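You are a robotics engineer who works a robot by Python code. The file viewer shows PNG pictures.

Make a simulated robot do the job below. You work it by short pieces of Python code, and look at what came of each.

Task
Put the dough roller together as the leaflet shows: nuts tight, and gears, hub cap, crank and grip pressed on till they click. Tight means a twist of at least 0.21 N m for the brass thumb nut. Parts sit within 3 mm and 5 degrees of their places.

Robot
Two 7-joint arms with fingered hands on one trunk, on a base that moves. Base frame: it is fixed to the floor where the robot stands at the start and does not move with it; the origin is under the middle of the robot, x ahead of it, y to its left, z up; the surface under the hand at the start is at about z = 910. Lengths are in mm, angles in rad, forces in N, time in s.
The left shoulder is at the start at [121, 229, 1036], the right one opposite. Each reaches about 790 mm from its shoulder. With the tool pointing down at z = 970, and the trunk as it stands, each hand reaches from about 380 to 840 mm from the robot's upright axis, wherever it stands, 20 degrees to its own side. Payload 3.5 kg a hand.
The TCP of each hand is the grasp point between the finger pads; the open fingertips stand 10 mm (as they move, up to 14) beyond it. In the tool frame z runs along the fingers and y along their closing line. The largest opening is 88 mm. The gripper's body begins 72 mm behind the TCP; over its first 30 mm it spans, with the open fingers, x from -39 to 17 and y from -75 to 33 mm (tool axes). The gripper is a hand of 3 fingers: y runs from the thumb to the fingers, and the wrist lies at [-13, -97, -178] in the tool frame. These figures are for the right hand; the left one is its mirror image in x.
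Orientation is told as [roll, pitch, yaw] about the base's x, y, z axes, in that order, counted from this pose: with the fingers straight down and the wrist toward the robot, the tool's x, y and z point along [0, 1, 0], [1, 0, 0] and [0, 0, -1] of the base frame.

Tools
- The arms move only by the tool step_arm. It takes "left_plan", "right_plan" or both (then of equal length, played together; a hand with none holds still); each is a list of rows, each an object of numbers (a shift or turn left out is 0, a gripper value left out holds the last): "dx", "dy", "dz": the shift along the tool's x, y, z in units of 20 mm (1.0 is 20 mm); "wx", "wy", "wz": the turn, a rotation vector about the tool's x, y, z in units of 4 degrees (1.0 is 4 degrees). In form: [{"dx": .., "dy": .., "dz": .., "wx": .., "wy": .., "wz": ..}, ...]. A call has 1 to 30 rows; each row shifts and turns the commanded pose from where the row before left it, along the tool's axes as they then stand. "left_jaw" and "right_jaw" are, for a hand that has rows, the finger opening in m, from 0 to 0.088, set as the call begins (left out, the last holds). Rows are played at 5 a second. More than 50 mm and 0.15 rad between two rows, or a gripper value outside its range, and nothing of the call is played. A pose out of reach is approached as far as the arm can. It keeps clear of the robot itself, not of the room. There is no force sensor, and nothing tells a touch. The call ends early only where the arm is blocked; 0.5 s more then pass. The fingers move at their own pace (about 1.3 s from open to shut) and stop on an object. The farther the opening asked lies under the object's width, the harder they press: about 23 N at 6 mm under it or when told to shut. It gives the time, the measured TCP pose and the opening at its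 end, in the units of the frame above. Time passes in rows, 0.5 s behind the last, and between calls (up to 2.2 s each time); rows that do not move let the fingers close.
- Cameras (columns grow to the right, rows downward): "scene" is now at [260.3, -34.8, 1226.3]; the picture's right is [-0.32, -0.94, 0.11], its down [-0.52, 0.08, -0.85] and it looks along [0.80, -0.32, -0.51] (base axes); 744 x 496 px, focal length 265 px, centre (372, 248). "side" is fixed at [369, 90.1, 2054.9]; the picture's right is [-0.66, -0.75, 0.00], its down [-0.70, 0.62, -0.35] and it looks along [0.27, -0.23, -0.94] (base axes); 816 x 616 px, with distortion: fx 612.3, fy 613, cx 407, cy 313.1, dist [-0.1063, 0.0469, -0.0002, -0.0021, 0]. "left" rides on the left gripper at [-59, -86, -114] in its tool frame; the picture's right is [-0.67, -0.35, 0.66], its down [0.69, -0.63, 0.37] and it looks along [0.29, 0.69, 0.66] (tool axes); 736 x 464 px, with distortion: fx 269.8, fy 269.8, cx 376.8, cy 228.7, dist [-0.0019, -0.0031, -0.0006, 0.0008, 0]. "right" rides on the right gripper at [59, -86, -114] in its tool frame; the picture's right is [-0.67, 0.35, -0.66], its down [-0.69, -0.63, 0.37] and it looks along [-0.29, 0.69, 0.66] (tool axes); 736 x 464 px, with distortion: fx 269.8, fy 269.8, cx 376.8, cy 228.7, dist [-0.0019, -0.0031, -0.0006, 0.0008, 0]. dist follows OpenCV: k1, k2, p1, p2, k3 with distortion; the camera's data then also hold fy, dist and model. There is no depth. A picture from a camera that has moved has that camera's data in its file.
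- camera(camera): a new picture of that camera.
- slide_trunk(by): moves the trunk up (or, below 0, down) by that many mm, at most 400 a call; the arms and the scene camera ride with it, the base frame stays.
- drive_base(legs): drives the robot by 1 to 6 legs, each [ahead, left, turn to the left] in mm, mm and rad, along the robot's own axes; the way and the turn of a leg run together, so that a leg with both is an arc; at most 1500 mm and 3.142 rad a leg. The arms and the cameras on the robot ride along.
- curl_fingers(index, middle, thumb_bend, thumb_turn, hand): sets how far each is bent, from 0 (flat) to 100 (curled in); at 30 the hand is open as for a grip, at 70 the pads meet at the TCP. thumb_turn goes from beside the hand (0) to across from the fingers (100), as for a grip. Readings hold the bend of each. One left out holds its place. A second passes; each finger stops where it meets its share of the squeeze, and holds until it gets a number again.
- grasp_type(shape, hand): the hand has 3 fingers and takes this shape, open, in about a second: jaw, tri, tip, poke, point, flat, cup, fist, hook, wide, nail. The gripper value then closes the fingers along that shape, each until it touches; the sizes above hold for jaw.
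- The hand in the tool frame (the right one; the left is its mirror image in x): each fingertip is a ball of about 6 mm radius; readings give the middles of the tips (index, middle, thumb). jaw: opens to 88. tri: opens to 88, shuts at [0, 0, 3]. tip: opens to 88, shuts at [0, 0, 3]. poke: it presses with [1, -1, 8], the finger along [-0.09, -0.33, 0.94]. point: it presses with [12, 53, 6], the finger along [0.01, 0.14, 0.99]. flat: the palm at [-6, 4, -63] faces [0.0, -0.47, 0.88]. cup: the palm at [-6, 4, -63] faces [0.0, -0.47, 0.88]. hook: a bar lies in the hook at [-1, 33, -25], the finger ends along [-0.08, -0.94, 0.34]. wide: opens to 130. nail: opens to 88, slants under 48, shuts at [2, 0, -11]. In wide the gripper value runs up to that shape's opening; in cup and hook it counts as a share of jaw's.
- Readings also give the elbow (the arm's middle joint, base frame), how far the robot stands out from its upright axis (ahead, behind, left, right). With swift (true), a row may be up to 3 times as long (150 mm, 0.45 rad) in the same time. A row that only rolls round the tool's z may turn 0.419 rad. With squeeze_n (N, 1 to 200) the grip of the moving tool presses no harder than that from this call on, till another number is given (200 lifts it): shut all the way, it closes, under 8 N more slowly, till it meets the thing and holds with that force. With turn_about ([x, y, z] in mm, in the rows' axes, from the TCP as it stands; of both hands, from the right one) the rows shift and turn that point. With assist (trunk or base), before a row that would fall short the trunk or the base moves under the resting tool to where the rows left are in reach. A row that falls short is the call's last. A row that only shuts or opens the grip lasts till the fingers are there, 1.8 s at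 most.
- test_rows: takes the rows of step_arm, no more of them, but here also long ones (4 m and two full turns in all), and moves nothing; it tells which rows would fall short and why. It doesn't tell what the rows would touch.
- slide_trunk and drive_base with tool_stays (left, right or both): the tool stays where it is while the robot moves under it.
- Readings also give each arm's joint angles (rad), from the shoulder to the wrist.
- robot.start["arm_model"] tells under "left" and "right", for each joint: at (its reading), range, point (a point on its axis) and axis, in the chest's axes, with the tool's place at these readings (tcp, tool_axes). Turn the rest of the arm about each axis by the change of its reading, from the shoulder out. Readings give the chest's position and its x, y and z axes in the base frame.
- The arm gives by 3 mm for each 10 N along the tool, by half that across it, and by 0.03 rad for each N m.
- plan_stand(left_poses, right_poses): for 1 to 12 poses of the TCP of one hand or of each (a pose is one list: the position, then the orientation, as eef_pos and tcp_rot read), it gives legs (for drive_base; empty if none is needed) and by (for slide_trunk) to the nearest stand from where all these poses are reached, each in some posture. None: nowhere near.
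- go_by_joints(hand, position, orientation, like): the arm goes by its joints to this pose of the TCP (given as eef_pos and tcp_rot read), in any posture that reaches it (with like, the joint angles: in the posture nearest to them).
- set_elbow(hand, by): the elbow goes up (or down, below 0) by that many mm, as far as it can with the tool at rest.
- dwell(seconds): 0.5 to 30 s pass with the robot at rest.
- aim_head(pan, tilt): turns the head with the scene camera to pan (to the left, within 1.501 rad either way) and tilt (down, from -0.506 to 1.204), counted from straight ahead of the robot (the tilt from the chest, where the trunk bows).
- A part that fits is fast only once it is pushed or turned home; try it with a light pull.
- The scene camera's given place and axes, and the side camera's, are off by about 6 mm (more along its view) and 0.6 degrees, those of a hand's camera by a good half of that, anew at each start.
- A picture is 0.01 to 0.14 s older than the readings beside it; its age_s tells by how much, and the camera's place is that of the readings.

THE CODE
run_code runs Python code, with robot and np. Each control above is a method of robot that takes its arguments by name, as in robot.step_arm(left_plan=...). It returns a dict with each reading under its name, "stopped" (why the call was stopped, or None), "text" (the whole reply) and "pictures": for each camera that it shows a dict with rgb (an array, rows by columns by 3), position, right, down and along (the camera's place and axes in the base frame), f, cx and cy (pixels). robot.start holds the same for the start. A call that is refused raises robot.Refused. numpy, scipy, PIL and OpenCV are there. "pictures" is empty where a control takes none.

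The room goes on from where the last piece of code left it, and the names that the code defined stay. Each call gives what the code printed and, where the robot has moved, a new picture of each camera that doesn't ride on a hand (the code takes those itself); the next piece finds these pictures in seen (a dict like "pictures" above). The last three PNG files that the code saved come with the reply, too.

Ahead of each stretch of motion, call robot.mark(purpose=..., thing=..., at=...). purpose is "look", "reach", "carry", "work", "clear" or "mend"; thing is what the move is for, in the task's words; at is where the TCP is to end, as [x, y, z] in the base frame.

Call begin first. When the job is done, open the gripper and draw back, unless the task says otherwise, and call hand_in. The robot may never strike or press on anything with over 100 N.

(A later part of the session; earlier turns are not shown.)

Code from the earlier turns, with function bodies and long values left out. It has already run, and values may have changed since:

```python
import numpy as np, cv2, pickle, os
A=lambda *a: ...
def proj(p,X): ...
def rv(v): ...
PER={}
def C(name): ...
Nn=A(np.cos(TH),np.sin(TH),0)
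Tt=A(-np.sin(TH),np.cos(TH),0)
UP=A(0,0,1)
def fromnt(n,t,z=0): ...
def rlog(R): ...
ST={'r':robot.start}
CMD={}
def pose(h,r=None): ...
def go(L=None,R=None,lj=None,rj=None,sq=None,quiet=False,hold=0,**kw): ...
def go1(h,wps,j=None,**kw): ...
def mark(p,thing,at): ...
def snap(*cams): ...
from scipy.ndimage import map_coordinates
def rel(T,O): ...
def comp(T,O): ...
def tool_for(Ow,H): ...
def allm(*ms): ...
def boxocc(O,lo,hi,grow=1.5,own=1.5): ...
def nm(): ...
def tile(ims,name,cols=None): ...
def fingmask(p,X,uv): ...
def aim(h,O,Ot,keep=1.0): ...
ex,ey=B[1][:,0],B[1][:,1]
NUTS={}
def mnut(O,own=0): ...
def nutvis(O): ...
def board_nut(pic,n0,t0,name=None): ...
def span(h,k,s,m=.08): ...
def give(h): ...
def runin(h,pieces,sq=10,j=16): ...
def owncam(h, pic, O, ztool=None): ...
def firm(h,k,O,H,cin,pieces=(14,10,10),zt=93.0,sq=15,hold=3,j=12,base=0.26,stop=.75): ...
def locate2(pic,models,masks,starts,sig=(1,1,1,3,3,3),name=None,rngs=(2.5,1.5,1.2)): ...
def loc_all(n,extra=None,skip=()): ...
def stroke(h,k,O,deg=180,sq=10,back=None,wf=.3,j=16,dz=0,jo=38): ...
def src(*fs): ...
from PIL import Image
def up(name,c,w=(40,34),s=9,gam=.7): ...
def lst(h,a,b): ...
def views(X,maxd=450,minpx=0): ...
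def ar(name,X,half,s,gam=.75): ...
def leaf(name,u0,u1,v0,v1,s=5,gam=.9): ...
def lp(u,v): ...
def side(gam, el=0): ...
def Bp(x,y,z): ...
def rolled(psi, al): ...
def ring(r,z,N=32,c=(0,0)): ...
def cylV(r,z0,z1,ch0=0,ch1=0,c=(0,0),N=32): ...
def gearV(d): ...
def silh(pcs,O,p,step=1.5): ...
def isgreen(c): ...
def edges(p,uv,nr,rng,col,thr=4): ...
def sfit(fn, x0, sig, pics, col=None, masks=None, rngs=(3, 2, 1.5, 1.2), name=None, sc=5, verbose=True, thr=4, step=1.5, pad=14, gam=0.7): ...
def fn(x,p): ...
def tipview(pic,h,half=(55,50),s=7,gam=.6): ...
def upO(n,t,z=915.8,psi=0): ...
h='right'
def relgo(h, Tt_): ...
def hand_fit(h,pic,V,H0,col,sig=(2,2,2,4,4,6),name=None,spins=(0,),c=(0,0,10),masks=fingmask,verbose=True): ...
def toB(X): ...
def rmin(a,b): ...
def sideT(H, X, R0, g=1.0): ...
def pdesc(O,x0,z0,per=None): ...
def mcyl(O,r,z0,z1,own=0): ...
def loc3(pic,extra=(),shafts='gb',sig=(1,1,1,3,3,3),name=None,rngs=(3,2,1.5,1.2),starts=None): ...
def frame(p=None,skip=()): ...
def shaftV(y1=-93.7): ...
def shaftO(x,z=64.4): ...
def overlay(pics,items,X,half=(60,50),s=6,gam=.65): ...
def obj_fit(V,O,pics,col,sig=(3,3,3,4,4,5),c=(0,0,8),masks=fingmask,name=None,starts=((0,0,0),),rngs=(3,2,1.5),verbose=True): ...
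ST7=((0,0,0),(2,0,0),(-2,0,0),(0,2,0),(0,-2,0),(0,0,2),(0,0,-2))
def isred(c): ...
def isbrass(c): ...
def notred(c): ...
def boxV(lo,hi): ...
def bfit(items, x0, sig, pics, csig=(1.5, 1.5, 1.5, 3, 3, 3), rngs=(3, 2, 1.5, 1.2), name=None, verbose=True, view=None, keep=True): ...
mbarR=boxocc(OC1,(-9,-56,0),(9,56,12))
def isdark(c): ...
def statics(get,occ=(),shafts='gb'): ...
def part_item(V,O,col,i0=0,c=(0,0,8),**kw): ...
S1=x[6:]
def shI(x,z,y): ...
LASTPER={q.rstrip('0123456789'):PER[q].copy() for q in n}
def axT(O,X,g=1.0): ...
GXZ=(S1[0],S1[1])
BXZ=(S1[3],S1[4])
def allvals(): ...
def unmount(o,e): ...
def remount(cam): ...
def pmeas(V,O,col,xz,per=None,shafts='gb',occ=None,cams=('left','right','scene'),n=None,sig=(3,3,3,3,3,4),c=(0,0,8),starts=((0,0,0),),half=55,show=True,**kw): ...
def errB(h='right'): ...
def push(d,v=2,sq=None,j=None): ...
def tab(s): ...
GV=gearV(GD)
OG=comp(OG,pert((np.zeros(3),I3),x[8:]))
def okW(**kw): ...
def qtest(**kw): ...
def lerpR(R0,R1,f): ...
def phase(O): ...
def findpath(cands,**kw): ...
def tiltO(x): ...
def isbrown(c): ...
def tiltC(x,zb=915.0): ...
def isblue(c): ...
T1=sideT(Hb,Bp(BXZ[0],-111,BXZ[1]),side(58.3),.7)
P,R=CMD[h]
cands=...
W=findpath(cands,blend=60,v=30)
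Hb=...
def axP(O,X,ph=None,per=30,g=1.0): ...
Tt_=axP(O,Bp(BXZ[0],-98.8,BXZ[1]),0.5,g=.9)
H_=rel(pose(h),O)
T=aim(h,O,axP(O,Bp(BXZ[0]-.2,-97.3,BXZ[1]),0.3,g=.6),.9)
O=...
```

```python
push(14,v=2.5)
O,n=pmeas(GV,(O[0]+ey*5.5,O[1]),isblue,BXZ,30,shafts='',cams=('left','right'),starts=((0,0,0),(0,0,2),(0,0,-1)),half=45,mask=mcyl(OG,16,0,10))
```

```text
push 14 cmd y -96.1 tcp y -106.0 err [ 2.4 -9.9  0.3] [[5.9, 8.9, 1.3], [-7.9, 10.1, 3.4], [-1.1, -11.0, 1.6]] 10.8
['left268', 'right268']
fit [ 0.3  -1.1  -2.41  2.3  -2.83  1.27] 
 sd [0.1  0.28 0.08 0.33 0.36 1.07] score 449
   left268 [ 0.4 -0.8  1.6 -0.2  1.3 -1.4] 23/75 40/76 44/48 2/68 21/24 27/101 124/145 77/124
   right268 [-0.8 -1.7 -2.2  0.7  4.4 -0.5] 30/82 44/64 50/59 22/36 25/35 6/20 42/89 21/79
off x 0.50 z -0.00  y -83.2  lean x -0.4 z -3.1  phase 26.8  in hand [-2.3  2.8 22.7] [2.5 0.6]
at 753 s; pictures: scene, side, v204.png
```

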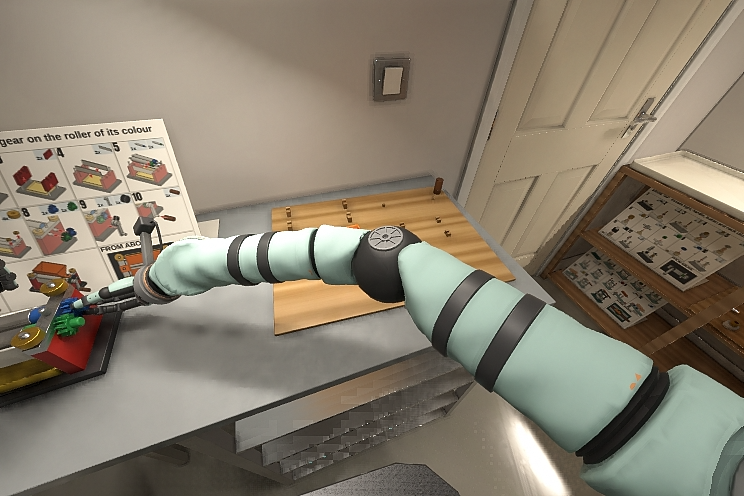

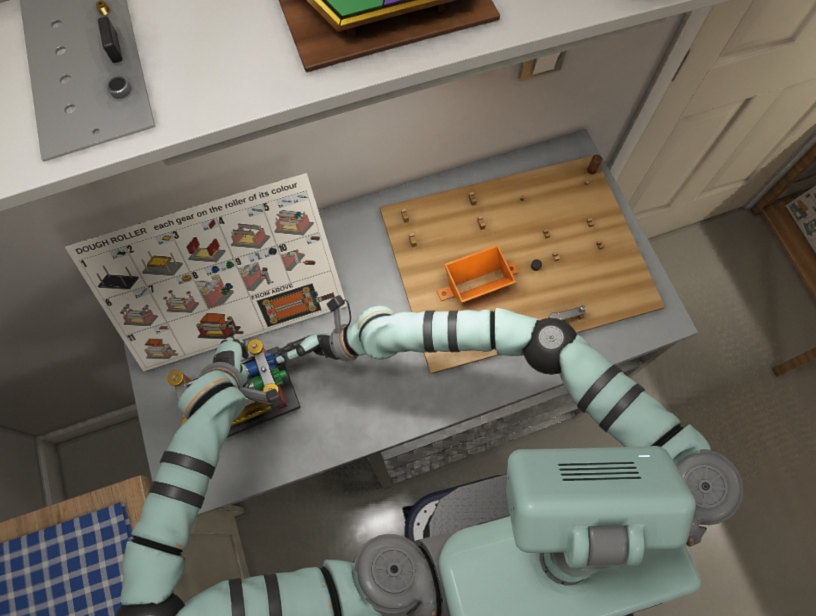

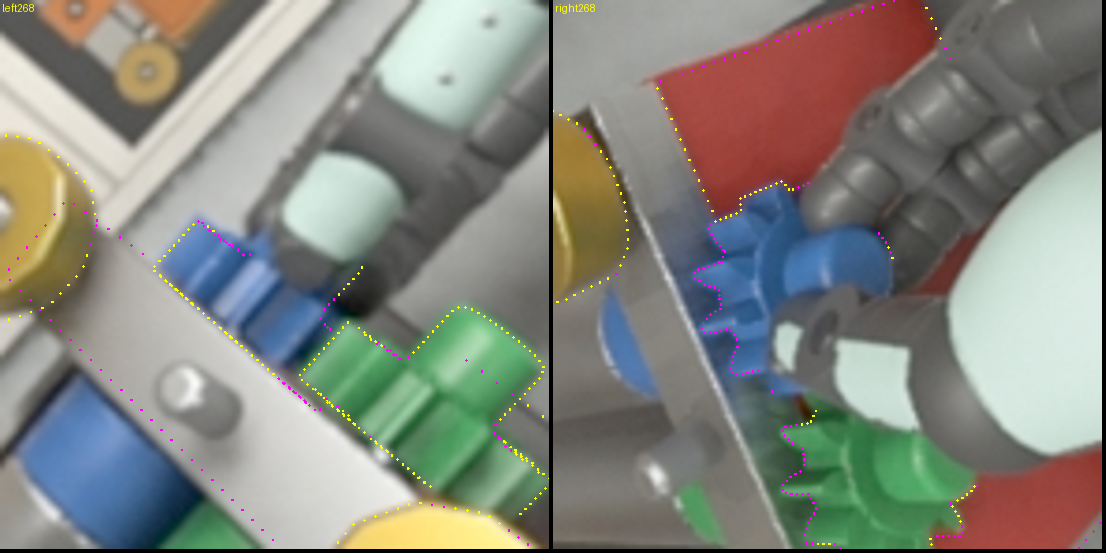

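```python
push(-13.5,v=3)
O,n=pmeas(GV,(O[0]-ey*2.5,O[1]),isblue,BXZ,30,shafts='',cams=('left','right'),starts=((0,0,0),(0,0,2),(0,0,-1.5),(0,0,4)),half=45,mask=allm(mcyl(OG,16,0,10),mbarR))
tile([Image.fromarray(up(q,proj(C(q),np.array([Bp(5,-75,70)]))[0],(50,50),5.5,.65)) for q in('left266','left268',n[0])],nm(),3)
```

```text
push -13.5 cmd y -109.6 tcp y -107.2 err [-0.2  2.4  0.6] [[7.0, 10.1, 2.9], [-7.7, 10.6, 4.0], [-0.1, -10.8, 2.3]] 9.7
['left269', 'right269']
fit [-1.3   0.17 -0.77 -0.1  -0.62  0.92] 
 sd [0.1  0.24 0.23 0.95 0.84 1.01] score 393
   left269 [ 0.9  0.4 -0.3  0.3  1.9 -1.7] 20/81 40/77 45/48 4/69 20/20 26/101 125/151 36/48
   right269 [-1.1 -1.4 -2.3 -0.5  3.5 -1.3] 29/79 43/63 46/58 22/35 24/34 9/17 40/81 20/75
off x -0.65 z -0.37  y -84.9  lean x -1.0 z -3.3  phase 27.7  in hand [-1.3  4.1 22.1] [3.3 0.9]
Traceback (most recent call last):
  File "code275", line 3, in <module>
    tile([Image.fromarray(up(q,proj(C(q),np.array([Bp(5,-75,70)]))[0],(50,50),5.5,.65)) for q in('left266','left268',n[0])],nm(),3)
                          ~~^^^^^^^^^^^^^^^^^^^^^^^^^^^^^^^^^^^^^^^^^^^^^^^^^^^^^^^^^^
  File "code205", line 9, in up
    return np.array(Image.fromarray(a).resize((a.shape[1]*s,a.shape[0]*s),Image.BICUBIC))
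                    ~~~~~~~~~~~~~~~~~~~~~~~~~^^^^^^^^^^^^^^^^^^^^^^^^^^^^^^^^^^^^^^^^^^^
TypeError: 'float' object cannot be interpreted as an integer
at 755 s; pictures: scene, side, v205.png
```

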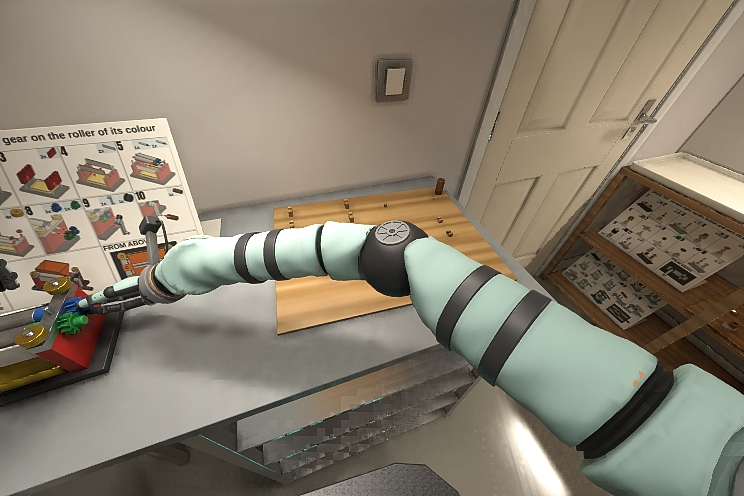

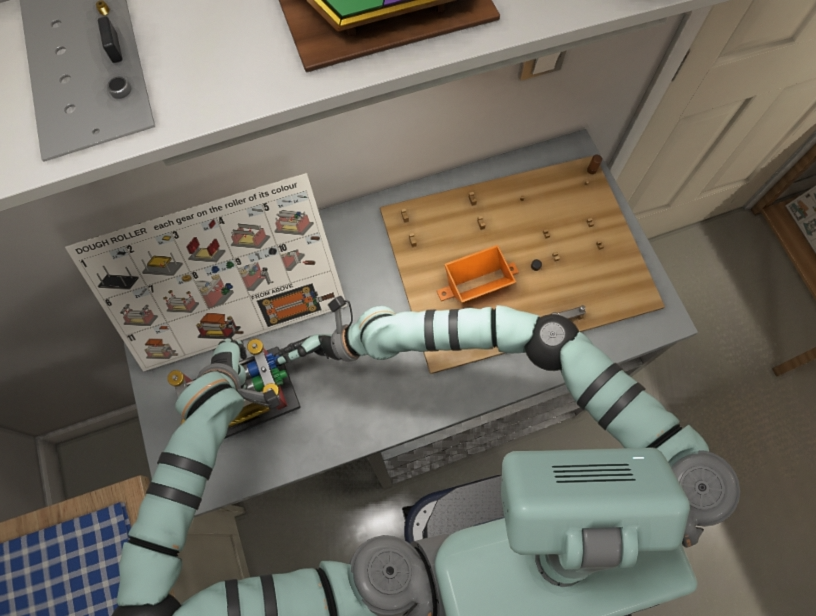

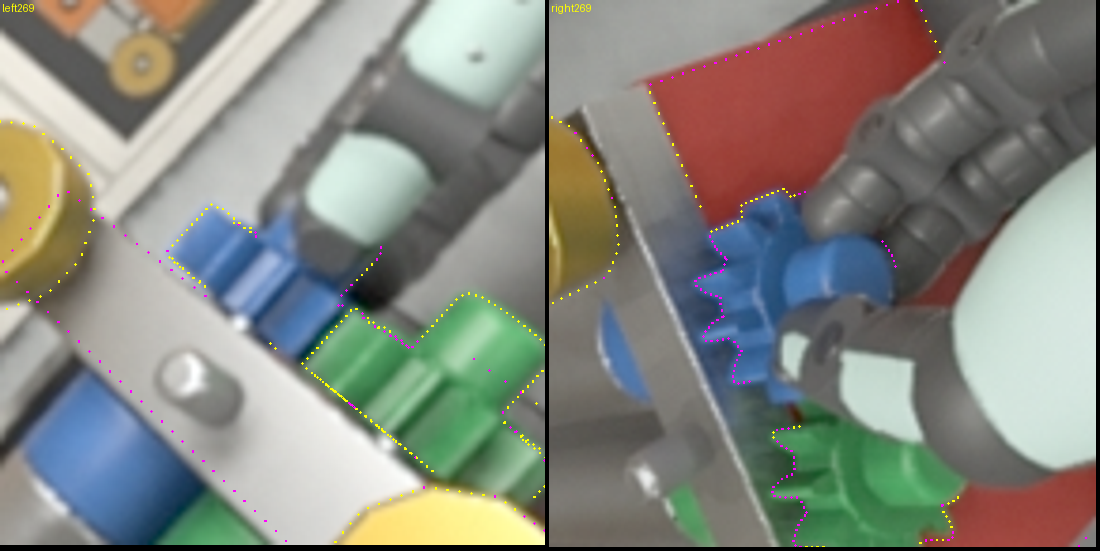

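```python
P,R=CMD[h]; mark('clear','blue gear',P-ey*35)
go1(h,[(P+ey*4.5,R)],22,hold=2,quiet=True)
go1(h,[(P-ey*35,R)],v=12)
ON=[]
n=snap('left','right')
for q in n: PER[q]=LASTPER[q.rstrip('0123456789')].copy()
OBg=axP(O,Bp(BXZ[0]-.3,-85,BXZ[1]),g=.8)
occ=[mcyl(OG,17,0,22),mcyl(OBg,17,0,22)]
its=statics(lambda x:S1,occ,'')+[part_item(GV,OG,isgreen,0,mask=allm(mbarR,mnut(NUTS['FR']),mcyl(OBg,16,0,10),mcyl(OBg,7,10,22))),part_item(GV,OBg,isblue,6,mask=allm(mbarR,mcyl(OG,16,0,10),mcyl(OG,7,10,22)))]
x=bfit(its,np.zeros(12),[1,1,1,2,2,4]*2,n,rngs=(4,2.5,1.5,1.2),name=nm(),view=(Bp(0,-95,64),45))
OG=its[-2]['fn'](x)[1]; OBg=its[-1]['fn'](x)[1]; print(pdesc(OG,*GXZ,30)); print(pdesc(OBg,*BXZ,30))
def crankV(d):
    rh,H,w,z0,z1,L,Lp,rp,Hp=d[:9]
    a=np.vstack([boxV((rh-3,-w/2,z0+.7),(L,w/2,z1-.7)),boxV((rh-3,-w/2+.7,z0),(L-.7,w/2-.7,z1))])
    return [cylV(rh,0,H,1,1.5),a,cylV(rp,z1-1,Hp,0,.9,(Lp,0),20)]
CD=A(11,22,14,15.5,22,61,55.3,4,36)
def notwood(c): return 1-np.clip(((c[...,0]-c[...,2])/(c[...,0]+10)-.25)/.12,0,1)
pics=['left120','left119','right59','right58']; ix={q:i for i,q in enumerate(pics)}
def fn(x,p): i=ix[p['name']]; return crankV(x[:9]),upO(x[10+2*i],x[11+2*i],915.8,x[9])
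x=sfit(fn,np.r_[CD,-94,[597.2,-183.6]*4],np.r_[np.zeros(9),2,[4,4]*4],pics,None,fingmask,rngs=(7,5,3,2),verbose=False,thr=8)
x=sfit(fn,x,np.r_[.7,1,1,1,1,1.5,1,.5,1,2,[4,4]*4],pics,None,fingmask,rngs=(2.5,1.5,1.2),name=nm(),thr=8); xc0=x
```

```text
r t757 nt [684.5 298.2 990.6] psi 10.3 z [-0.09  0.99  0.05] err [ 0.7 -3.5  0.4] rot [ 0.36  0.16 -0.06] w 24.0 q [ 1.7  0.1 -1.5  1.1  2.1 -0.3  2.3] el [ 521. -141. 1141.]
['left270', 'right270']
fit [ 0.1   0.01 -0.1   0.41  0.19  2.17 -0.32  0.28  0.43  0.75  0.27  1.04] 
 sd [0.12 0.1  0.08 0.26 0.32 0.45 0.09 0.14 0.11 0.47 0.36 0.45] score 471
   left270 [-0.2 -0.   0.8 -1.1  3.2 -1.7] 22/75 41/76 46/48 1/68 16/24 19/88 125/141 91/109
   right270 [-0.3 -1.3 -1.2  0.   3.3 -1.3] 39/73 35/52 34/49 22/32 21/31 13/19 47/86 51/108
off x -0.19 z 0.12  y -85.5  lean x -0.1 z -1.2  phase 16.7
off x -0.80 z 0.17  y -85.4  lean x 0.4 z -1.2  phase 28.8
fit [  10.79   23.49   13.73   16.62   24.61   61.1    55.18    3.6    39.26  -94.09  598.56 -181.45  599.41 -182.61  597.79 -185.13  596.96 -183.83] sd [0.03 0.13 0.04 0.13 0.11 0.07 0.07 0.06 0.18 0.04 0.03 0.06 0.03 0.06 0.06 0.05 0.06 0.05] left120 189/283 0.37 left119 194/270 0.40 right59 274/321 0.32 right58 265/298 0.32 score 732
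at 757 s; pictures: scene, side, v206.png, v207.png
```

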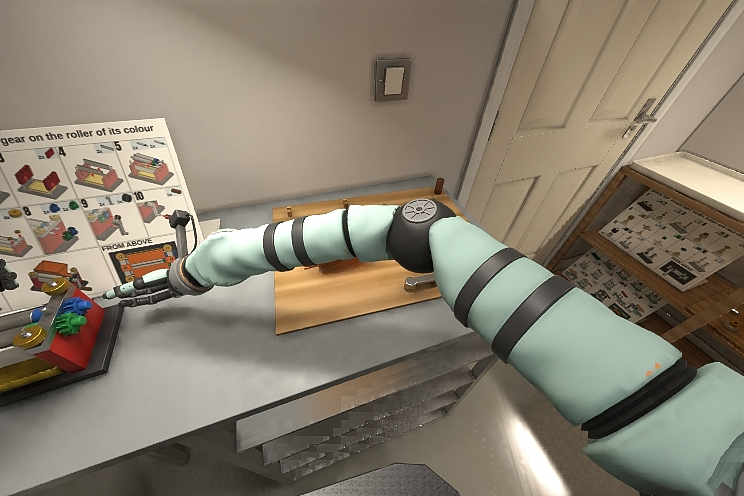

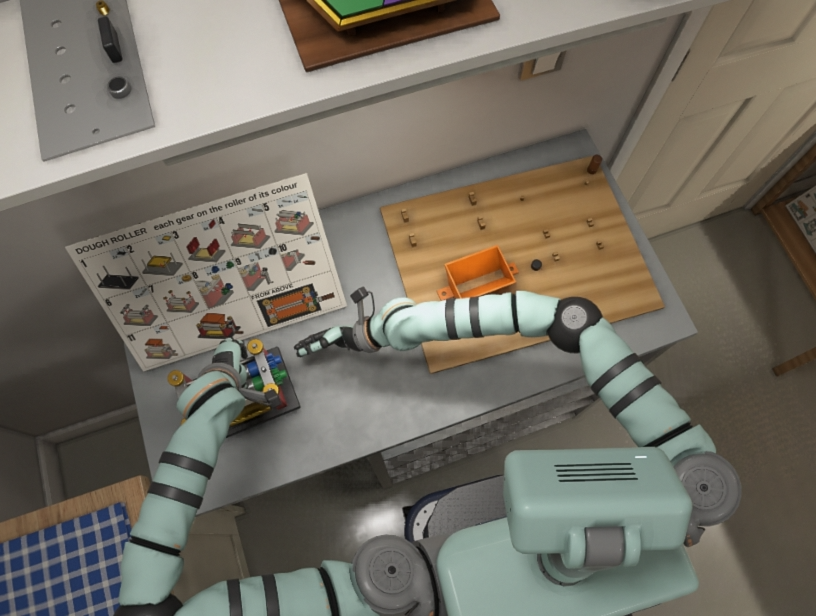

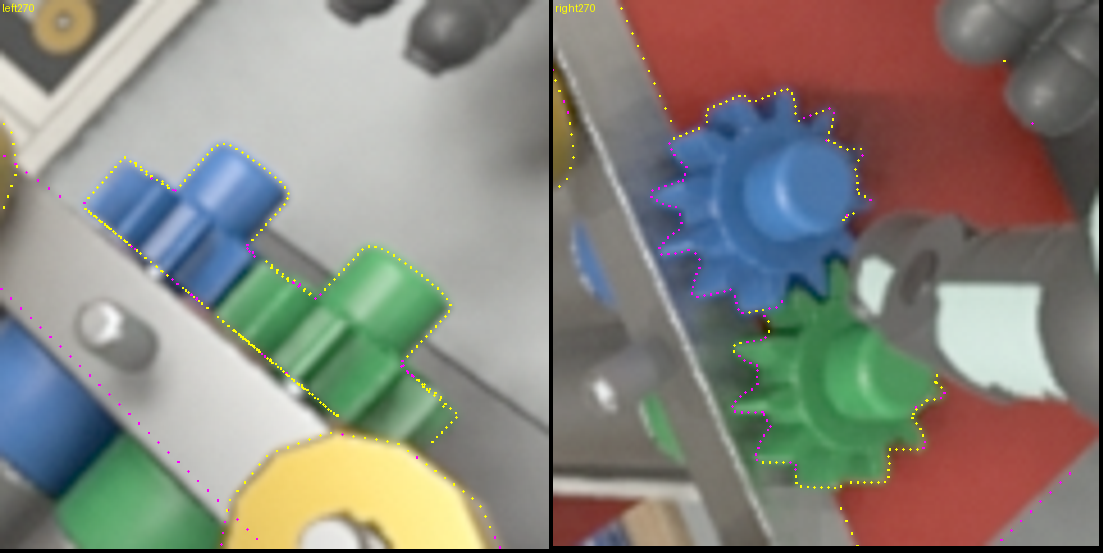

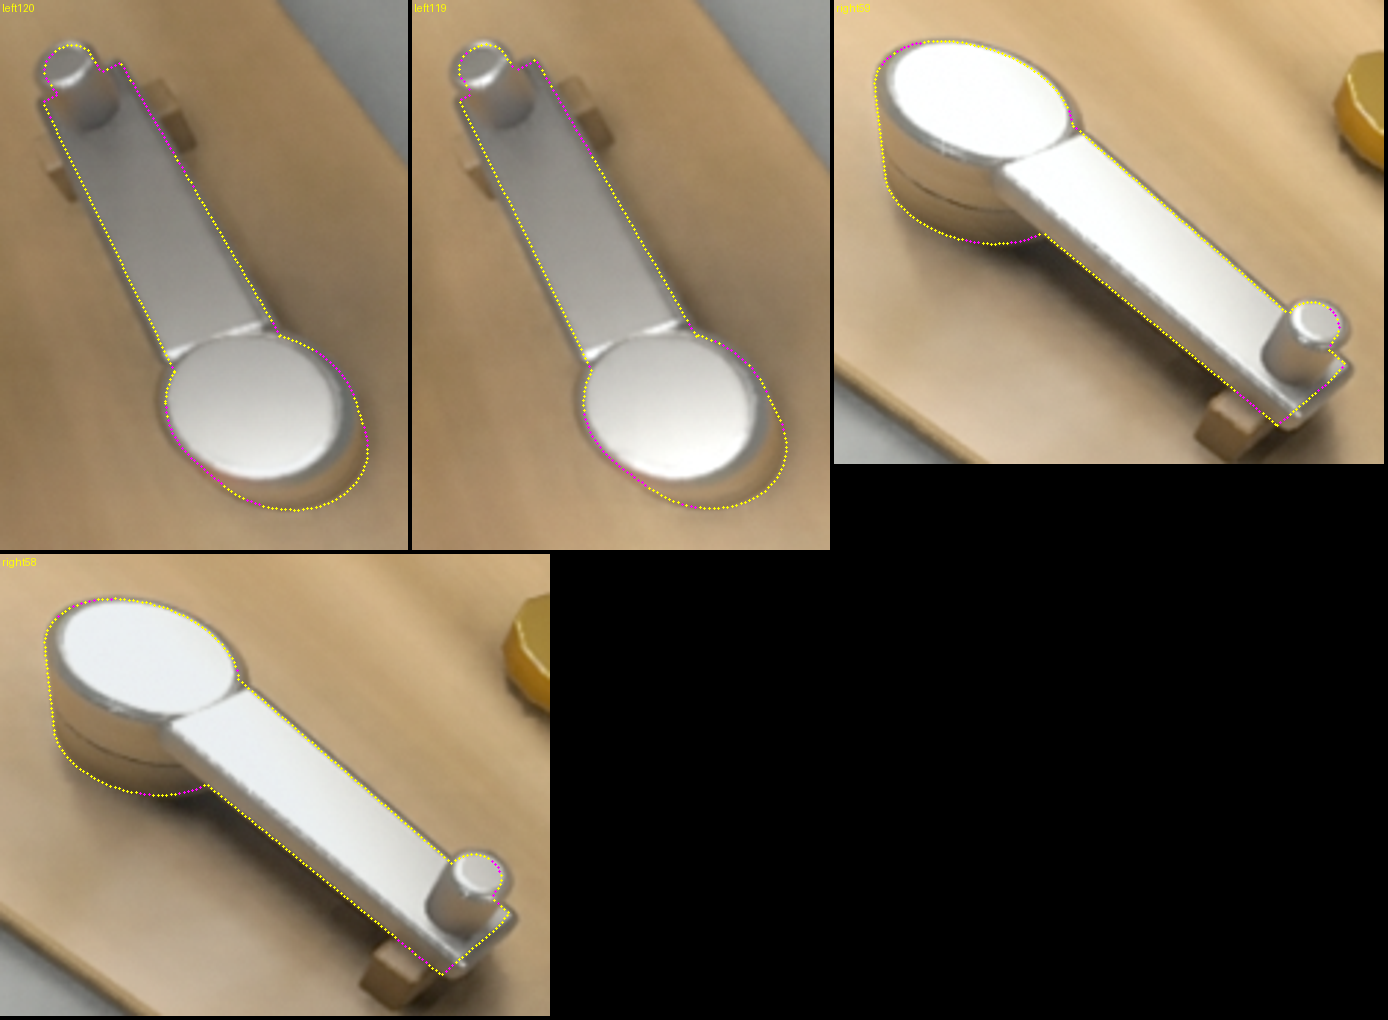

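```python
GXZ=tuple(toB(OG[0])[[0,2]]); BXZ=tuple(toB(OBg[0])[[0,2]])
def notwood(c): return 1-np.clip(((c[...,0]-c[...,2])/(c[...,0]+10)-.17)/.14,0,1)
def edges2(p,uv,nr,rng,col,thr=4):   # where the colour class changes, by the half-way crossing
    s=np.arange(-rng-1,rng+1.01,.25); q=uv[:,None]+nr[:,None]*s[None,:,None]; im=p['rgb'].astype(np.float32)
    c=np.stack([map_coordinates(im[...,i],[q[...,1],q[...,0]],order=1,mode='nearest') for i in range(3)],-1); L=col(c)
    cr=(L[:,:-1]>=.5)&(L[:,1:]<.5); ss=s[:-1]+.25*(L[:,:-1]-.5)/(L[:,:-1]-L[:,1:]+1e-9); cost=np.where(cr,np.abs(ss),99); j=cost.argmin(1); r=np.arange(len(j))
    return np.where(cost[r,j]<=rng,ss[r,j],0),cost[r,j]<=rng
edges1=edges
def edges(p,uv,nr,rng,col,thr=4): return edges2(p,uv,nr,rng,col) if getattr(col,'cross',False) else edges1(p,uv,nr,rng,col,thr)
notwood.cross=True
x=sfit(fn,np.r_[11.2,23,14.3,16,23.5,62,55.2,4,38,xc0[9:]],np.r_[.3,1.5,1,.5,1.5,1.5,1,.5,1.5,2,[4,4]*4],pics,notwood,fingmask,rngs=(3,2,1.5,1.2),name=nm()); xc0=x
```

```text
fit [  10.67   25.73   14.73   15.02   25.23   60.94   54.21    4.11   40.26  -93.76  598.45 -181.83  599.27 -183.07  597.08 -186.47  596.33 -185.17] sd [0.05 0.46 0.06 0.44 0.47 0.23 0.2  0.05 0.43 0.04 0.02 0.14 0.03 0.14 0.28 0.25 0.26 0.24] left120 215/280 0.34 left119 209/271 0.35 right59 179/327 0.35 right58 172/303 0.39 score 614
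at 757 s; pictures: v208.png
```

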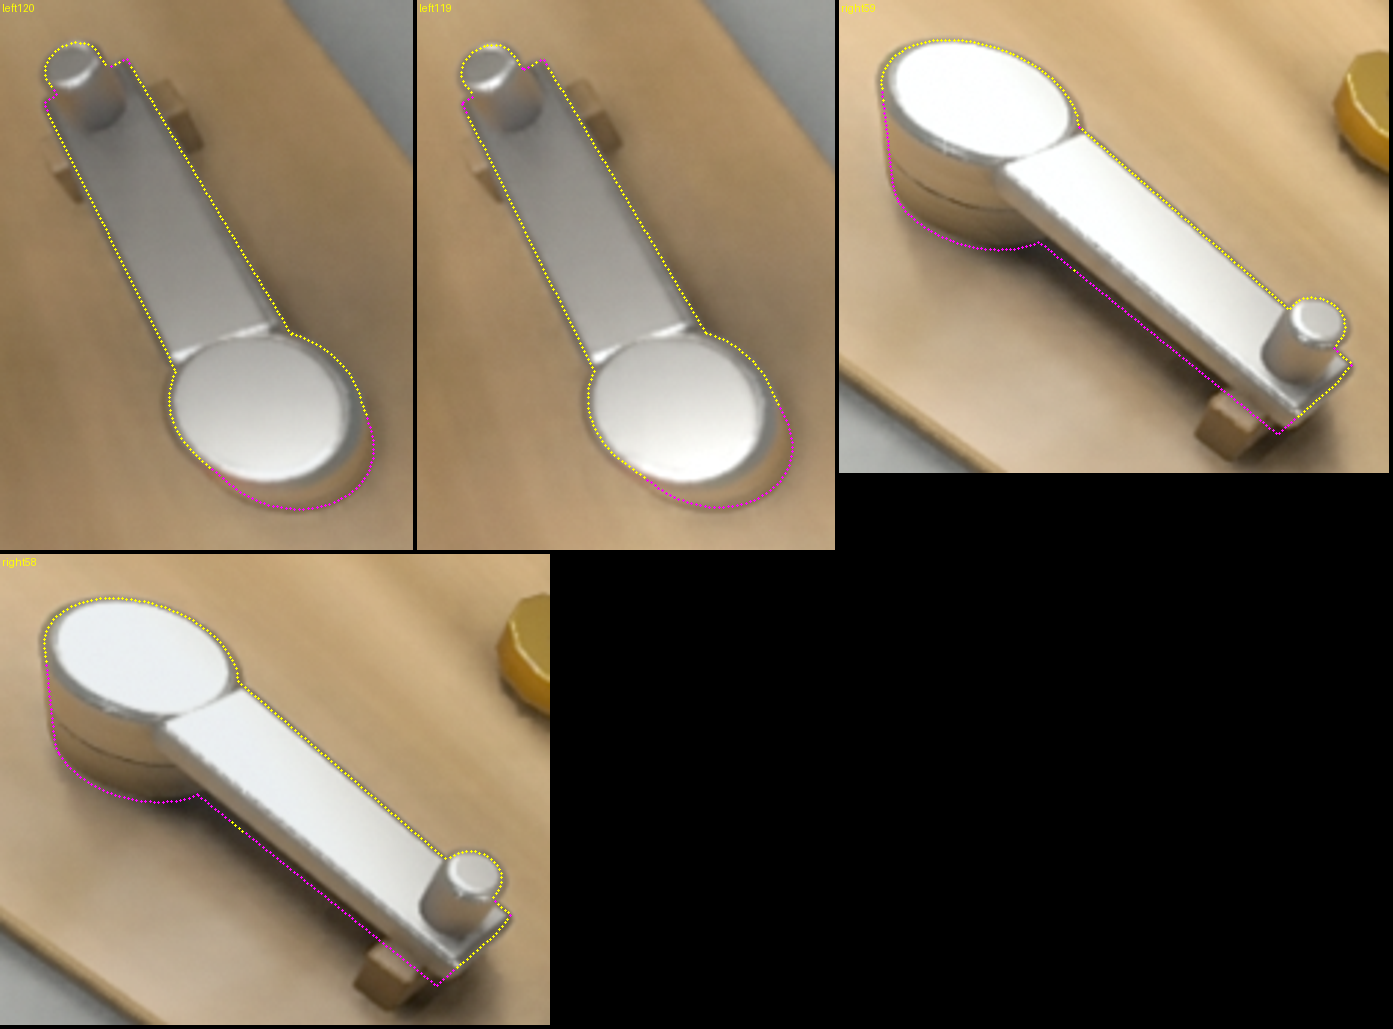

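```python
CD=A(11,22.2,14.5,15.8,22.2,62.2,55.3,4,36.5); CV=crankV(CD)
Oc=upO(597.5,-183.6,915.8,-94); Rc=rolled(-4,9)
def holdT(O,R,zc,xy=(-.6,-.5)):  # tool pose with the part's axis passing the point (xy, 5) between the pads, zc above the part's base
    X=O[0]+O[1][:,2]*zc; return X-R@A(xy[0],xy[1],5),R
Tn=holdT(Oc,Rc,15.5); hov=(Tn[0]+UP*34,Rc); P,R=CMD[h]
cands=[[(P-ey*40+UP*12,lerpR(R,Rc,.05)),(fromnt(*m),lerpR(R,Rc,f)),(hov[0]+UP*22+Tt*15,Rc),hov] for m,f in(((660,30,1020),.5),((680,30,1020),.35),((660,30,1020),.7),((700,0,1030),.5))]
W=findpath(cands,blend=60,v=32)
if W:
    mark('reach','crank',Tn[0])
    go(R=W,rj=36,blend=60,v=32)
    n=snap('right','scene')
    best=None
    for dn_,dt in((0,0),(3,0),(-3,0),(0,3),(0,-3)):
        x=sfit(lambda x,p:(CV,upO(*x)),[597.5+dn_,-183.6+dt,915.2,-94],[4,4,.7,2],n[:1],notwood,fingmask,rngs=(6,4,2.5,1.5),verbose=False)
        if best is None or sfit.score>best[0]: best=(sfit.score,x)
    xb=sfit(lambda x,p:(CV,upO(*x)),best[1],[4,4,1,2],n[:1],notwood,fingmask,rngs=(1.5,1.2),name=nm(),sc=7)
```

```text
0 every row is in reach
r t762 nt [ 597.5 -184.3  970.2] psi -4.0 z [-0.01 -0.15 -0.99] err [-0.6 -2.   0.1] rot [ 0.3   0.09 -0.04] w 36.1 q [ 2.1  1.2 -2.   2.3  1.3 -1.4  2.1] el [ 412. -394. 1298.]
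['right271', 'scene271']
fit [ 598.59 -186.59  914.47  -93.27] sd [0.55 0.57 0.85 0.47] right271 39/90 0.29 score 34
at 762 s; pictures: scene, side, v209.png
```

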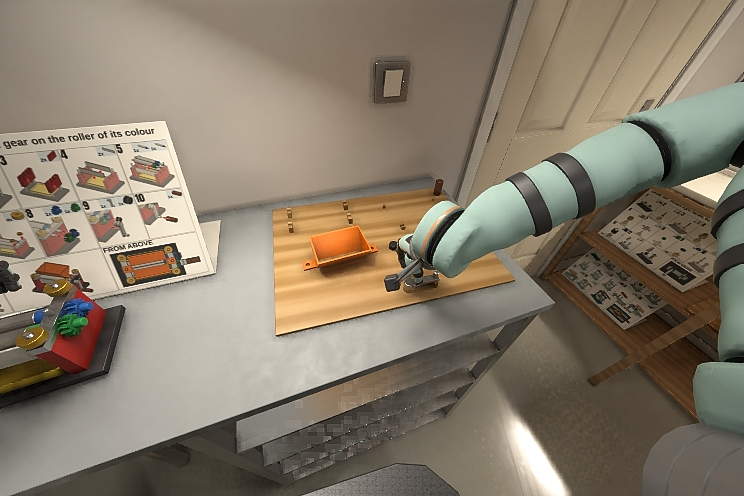

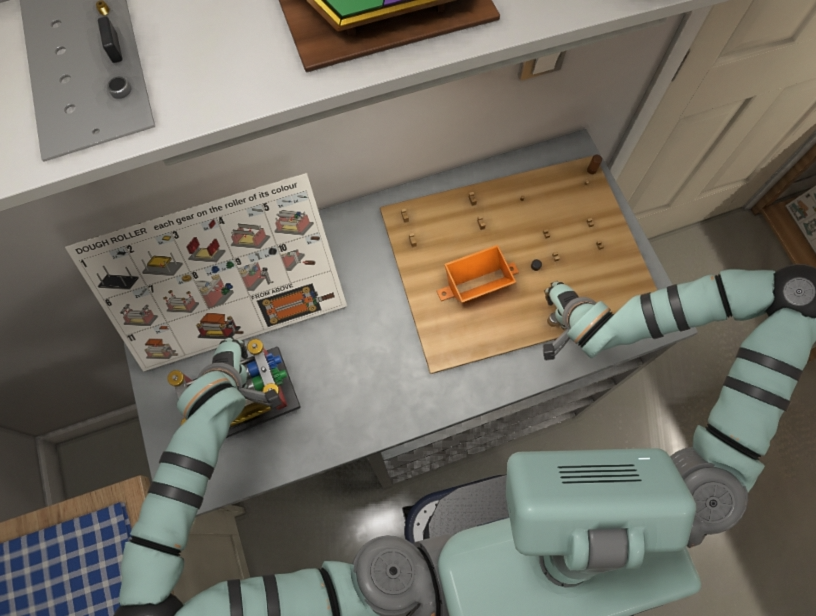

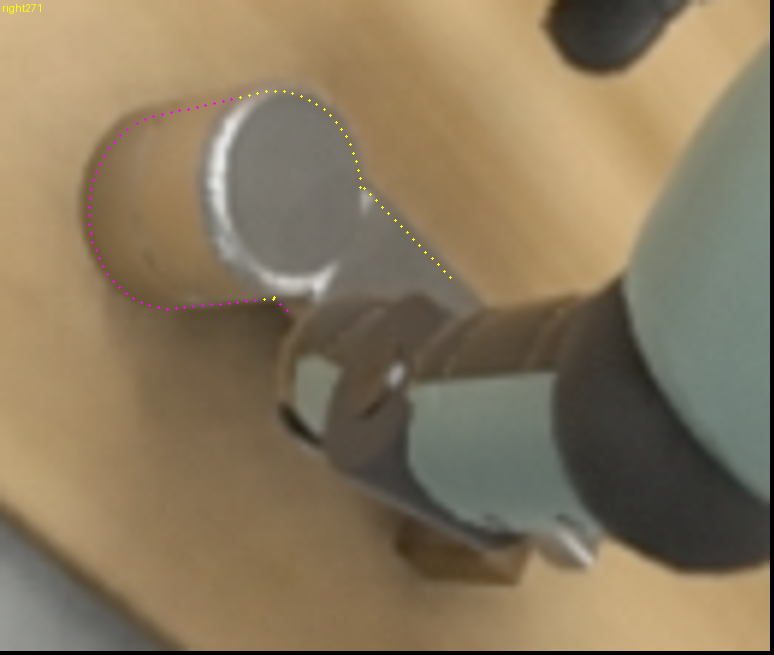

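```python
def crankH(H,rh=11): return crankV([rh,H,14.5,H-7,H,62.2,55.3,4,H+14.3])
x=sfit(lambda x,p:(crankH(x[4],x[5]),upO(*x[:4])),[598.3,-185.3,915.0,-93.7,24,11.1],[2,2,.01,1,1.5,.2],n[:1],None,fingmask,rngs=(1.5,1.2,1.2),name=nm(),sc=7,thr=5,step=1.); xb=x
```

```text
fit [ 598.35 -185.31  915.    -92.3    22.9    11.53] sd [0.08 0.09 0.01 0.35 0.22 0.06] right271 132/143 0.31 score 108
at 762 s; pictures: v210.png
```

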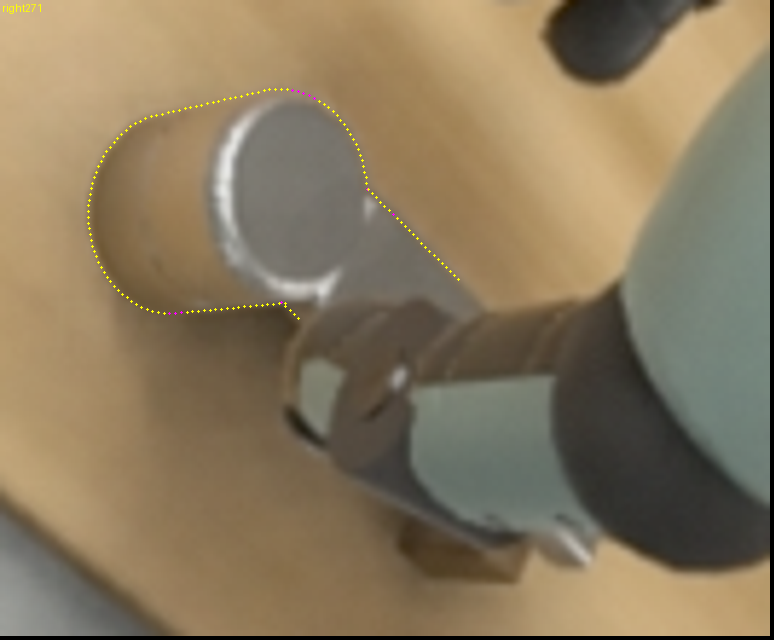

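```python
CV=crankH(23,11.2); Oc=upO(xb[0],xb[1],915.0,-93.7)
Tn=holdT(Oc,Rc,15.0,(-.8,-.5)); Tg=relgo(h,Tn)
go1(h,[(Tg[0]+UP*17,Rc),Tg],v=8)
n=snap('right')
go1(h,[CMD[h]],8,sq=12,hold=4); print(ST['r'][h+'_fingertips'])
n+=snap('right'); Hc=rel(Tn,Oc); print(Hc[0].round(1))
overlay(n,[(CV,comp(pose(h),Hc))],Oc[0]+UP*14,(65,55),5)
```

```text
r t764 nt [ 599.3 -186.7  933.7] psi -4.3 z [-0.01 -0.15 -0.99] err [-0.2 -4.9 -1.1] rot [ 0.3   0.15 -0.27] w 36.1 q [ 2.   1.1 -2.   2.3  1.2 -1.3  2.2] el [ 426. -387. 1278.]
['right272']
r t766 nt [ 599.3 -186.7  933.8] psi -4.2 z [-0.01 -0.15 -0.99] err [-0.2 -4.9 -1. ] rot [ 0.36  0.09 -0.15] w 17.4 q [ 2.   1.1 -2.   2.3  1.2 -1.3  2.2] el [ 430. -388. 1276.]
[[6.9, 14.9, 2.8], [-7.1, 14.2, 3.2], [-0.6, -14.6, 1.9]]
['right273']
[ 1.5 -0.5 19.8]
at 766 s; pictures: scene, side, v211.png
```

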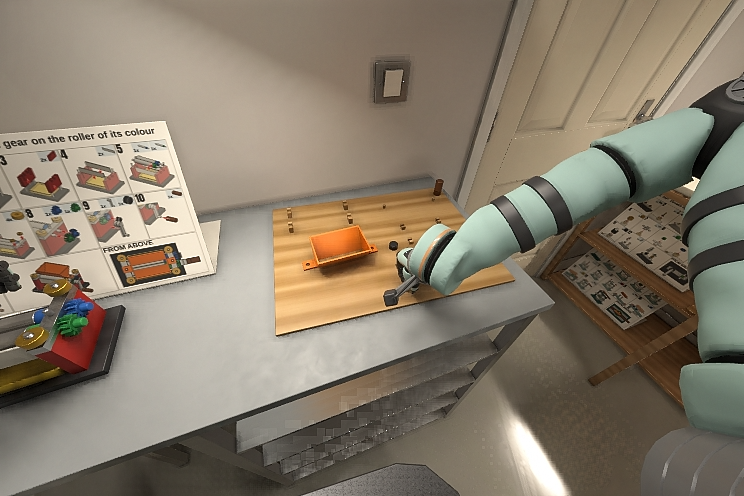

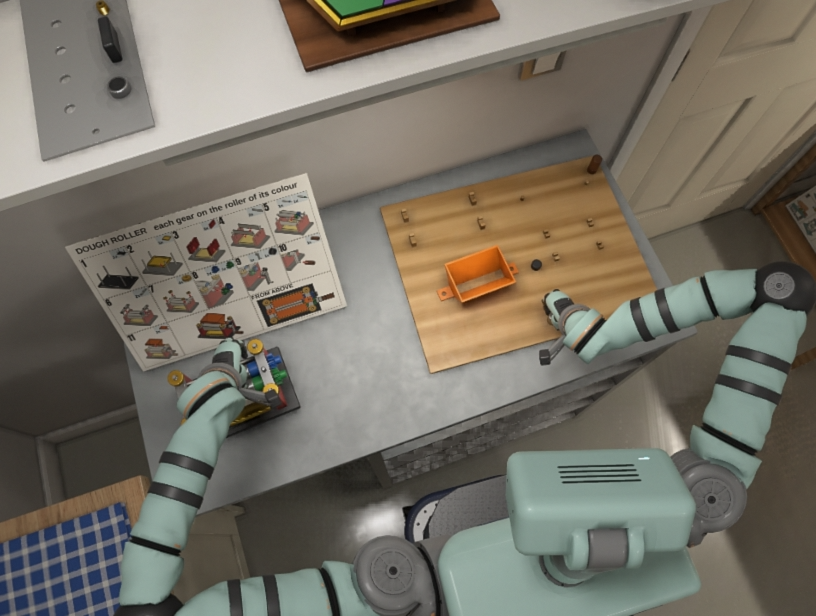

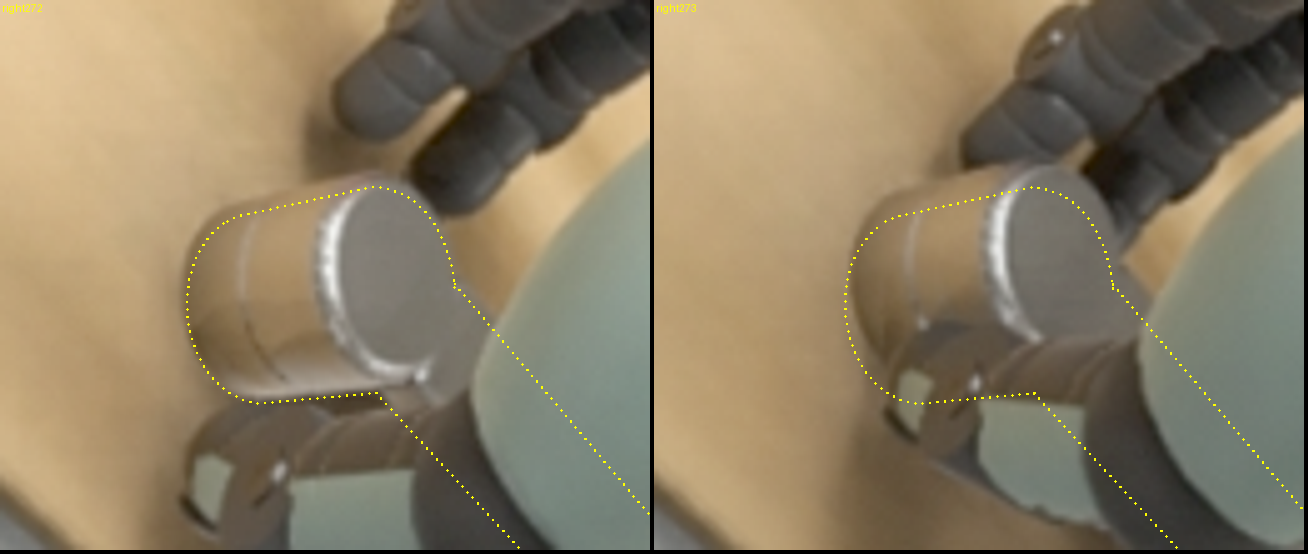

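```python
mark('carry','crank',Bp(GXZ[0],-118,GXZ[1]))
Hc1=hand_fit(h,n[1],CV,(Hc[0]+A(0,2,0),Hc[1]),None,sig=(2,2,1.5,1,1,2),c=(0,0,14))
P,R=CMD[h]; go1(h,[(P+UP*26,R)],v=7); print(ST['r'][h+'_fingertips'])
n=snap('right','scene','side'); Hc=hand_fit(h,n[0],CV,Hc1,None,sig=(1.5,1.5,1.5,3,6,3),c=(0,0,14),name=nm())
overlay(['right273',n[0],n[1]],[(CV,comp(pose(h),Hc))],comp(pose(h),Hc)[0]+UP*14-Tt*15,(85,70),3.5)
```

```text
fit [-3.23 -1.07  3.03 -0.3  -0.2  -1.2 ] sd [0.25 0.34 0.43 0.76 0.48 0.27] right273 68/71 0.27 score 58
  in hand [ 4.2  0.3 16.3] axis lean (x,y) deg [ 8.8 -0.3]
r t767 nt [ 600.5 -186.6  959.4] psi -4.2 z [-0.01 -0.15 -0.99] err [ 1.  -4.8 -1.4] rot [ 0.36  0.09 -0.15] w 17.6 q [ 2.1  1.2 -2.   2.3  1.3 -1.4  2.1] el [ 416. -392. 1294.]
[[6.9, 14.9, 2.8], [-7.1, 14.2, 3.2], [-0.6, -14.6, 1.9]]
['right274', 'scene274', 'side274']
fit [-1.86 -1.75  0.63 -0.62 -0.78 -0.27] sd [0.24 0.34 0.4  1.22 0.4  0.3 ] right274 64/78 0.29 score 54
  in hand [ 5.8 -1.5 15.4] axis lean (x,y) deg [ 8.  -0.9]
at 767 s; pictures: scene, side, v212.png, v213.png
```

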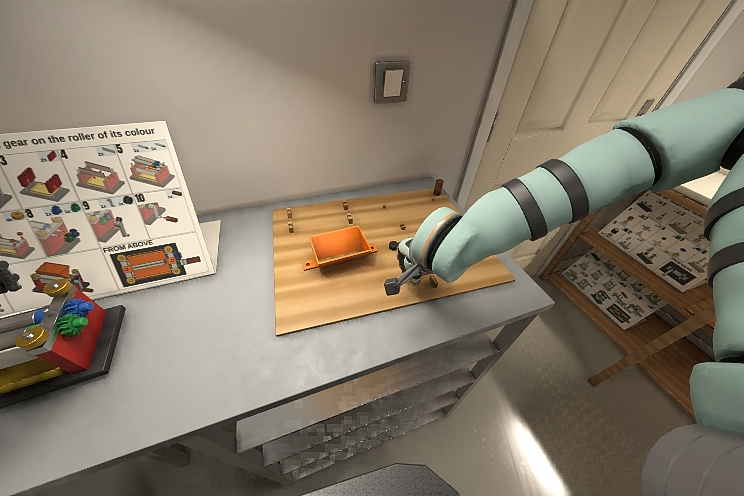

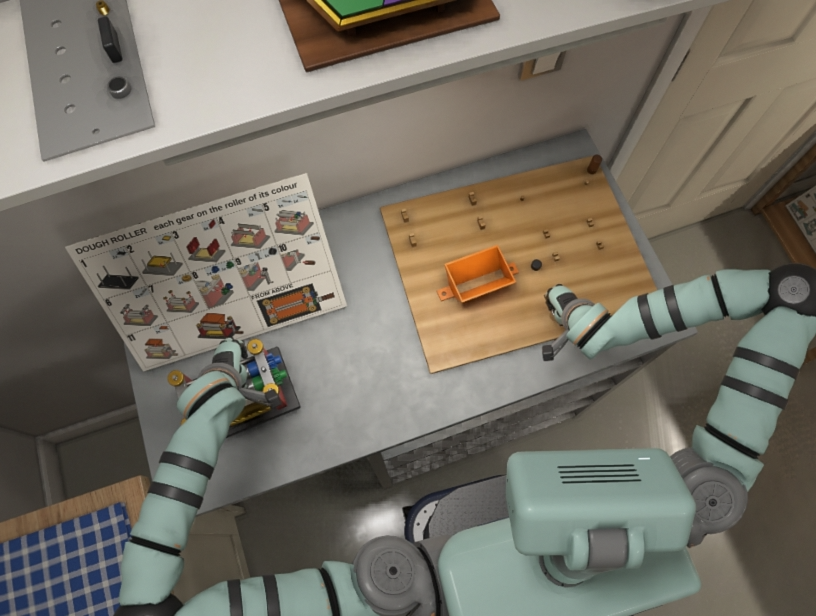

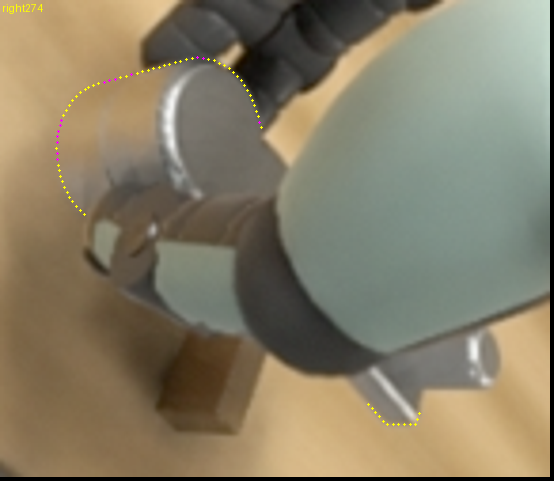

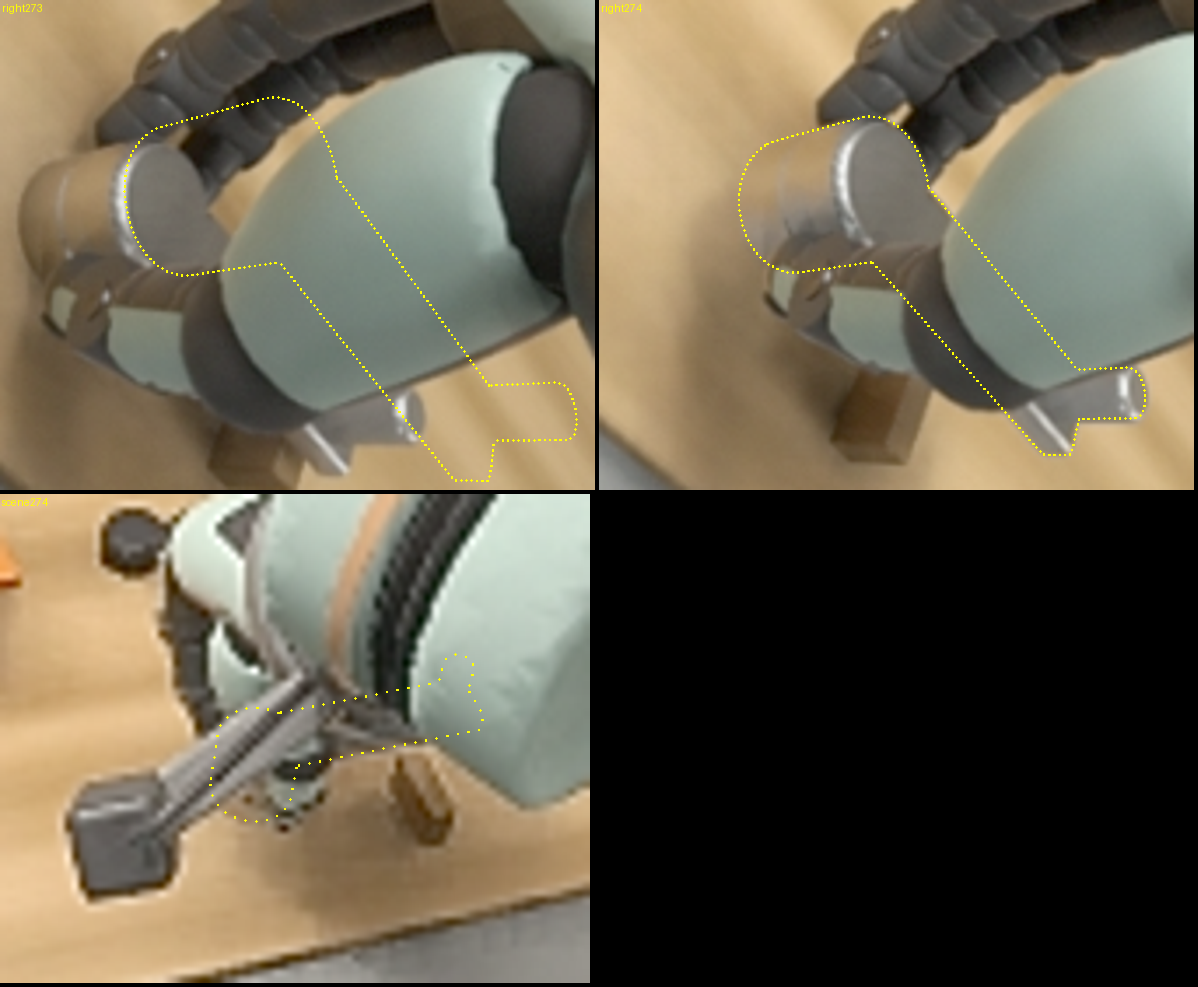

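```python
Hc=(A(2.6,1.2,18.6),Hc[1])
RCK=np.c_[-UP,np.cross(-ey,-UP),-ey]; print(np.linalg.det(RCK).round(2),phase((0,RCK)))
T1=tool_for((Bp(GXZ[0],-122,GXZ[1]),RCK),Hc); P,R=CMD[h]
cands=[[(P+UP*50+Tt*15,lerpR(R,T1[1],.03)),(fromnt(*m),lerpR(R,T1[1],f)),(T1[0]-ey*50+UP*14,T1[1]),T1] for m,f in(((650,20,1040),.5),((670,20,1040),.65),((650,20,1040),.35),((700,0,1040),.5))]
W=findpath(cands,blend=60,v=28)
if W:
    go(R=W,blend=60,v=28); print(ST['r'][h+'_fingertips'])
    ON=[dict(fn=lambda x:(GV,OG),col=isgreen,occ=allm(mcyl(OG,16,0,10.4),mcyl(OG,7,10,22))),dict(fn=lambda x:(GV,OBg),col=isblue,occ=allm(mcyl(OBg,16,0,10.4),mcyl(OBg,7,10,22)))]
    n=snap('left','right','scene'); O=comp(pose(h),Hc)
    for q in n[:2]: PER[q]=LASTPER[q.rstrip('0123456789')].copy()
    def crankocc(O): return [mcyl(O,11.5,0,23),boxocc(O,(0,-7.5,15),(63,7.5,23))]
    bfit(statics(lambda x:S1,crankocc(O)+[m['occ'] for m in ON],'')+[dict(m,mask=allm(*crankocc(O),*[o['occ'] for o in ON if o is not m],mbarR,mnut(NUTS['FR']))) for m in ON],[0.],[1.],n,rngs=(5,3,2,1.3))
    overlay(n,[(CV,O),(GV,OG)],O[0]-UP*20,(75,75),3.6)
```

```text
1.0 -90.0
0 every row is in reach
r t772 nt [653.2 300.8 988.2] psi 2.1 z [-0.03  0.99 -0.14] err [ 0.9 -3.2  0.1] rot [-0.06  0.12  0.17] w 17.1 q [ 1.1  0.  -1.1  1.4  0.  -0.5  2.5] el [ 458. -151.  975.]
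[[6.9, 14.9, 2.8], [-7.7, 15.0, 3.4], [0.0, -12.9, 2.0]]
['left275', 'right275', 'scene275']
fit [0.] 
 sd [1.] score 616
   left275 [ 0.  -0.   0.9 -0.7  4.5 -1.8] 22/76 40/76 46/48 4/68 17/24 26/97 118/139 97/109
   right275 [-2.2 -1.3 -0.9  3.   1.5 -3.7] 33/82 36/58 26/38 26/39 15/28 4/59 72/108 35/58
   scene275 [-0.5  0.2  0.1  0.8  2.4 -0.1] 39/65 34/36 26/29 0/51 0/23 9/69 53/67 32/50
at 772 s; pictures: scene, side, v214.png
```

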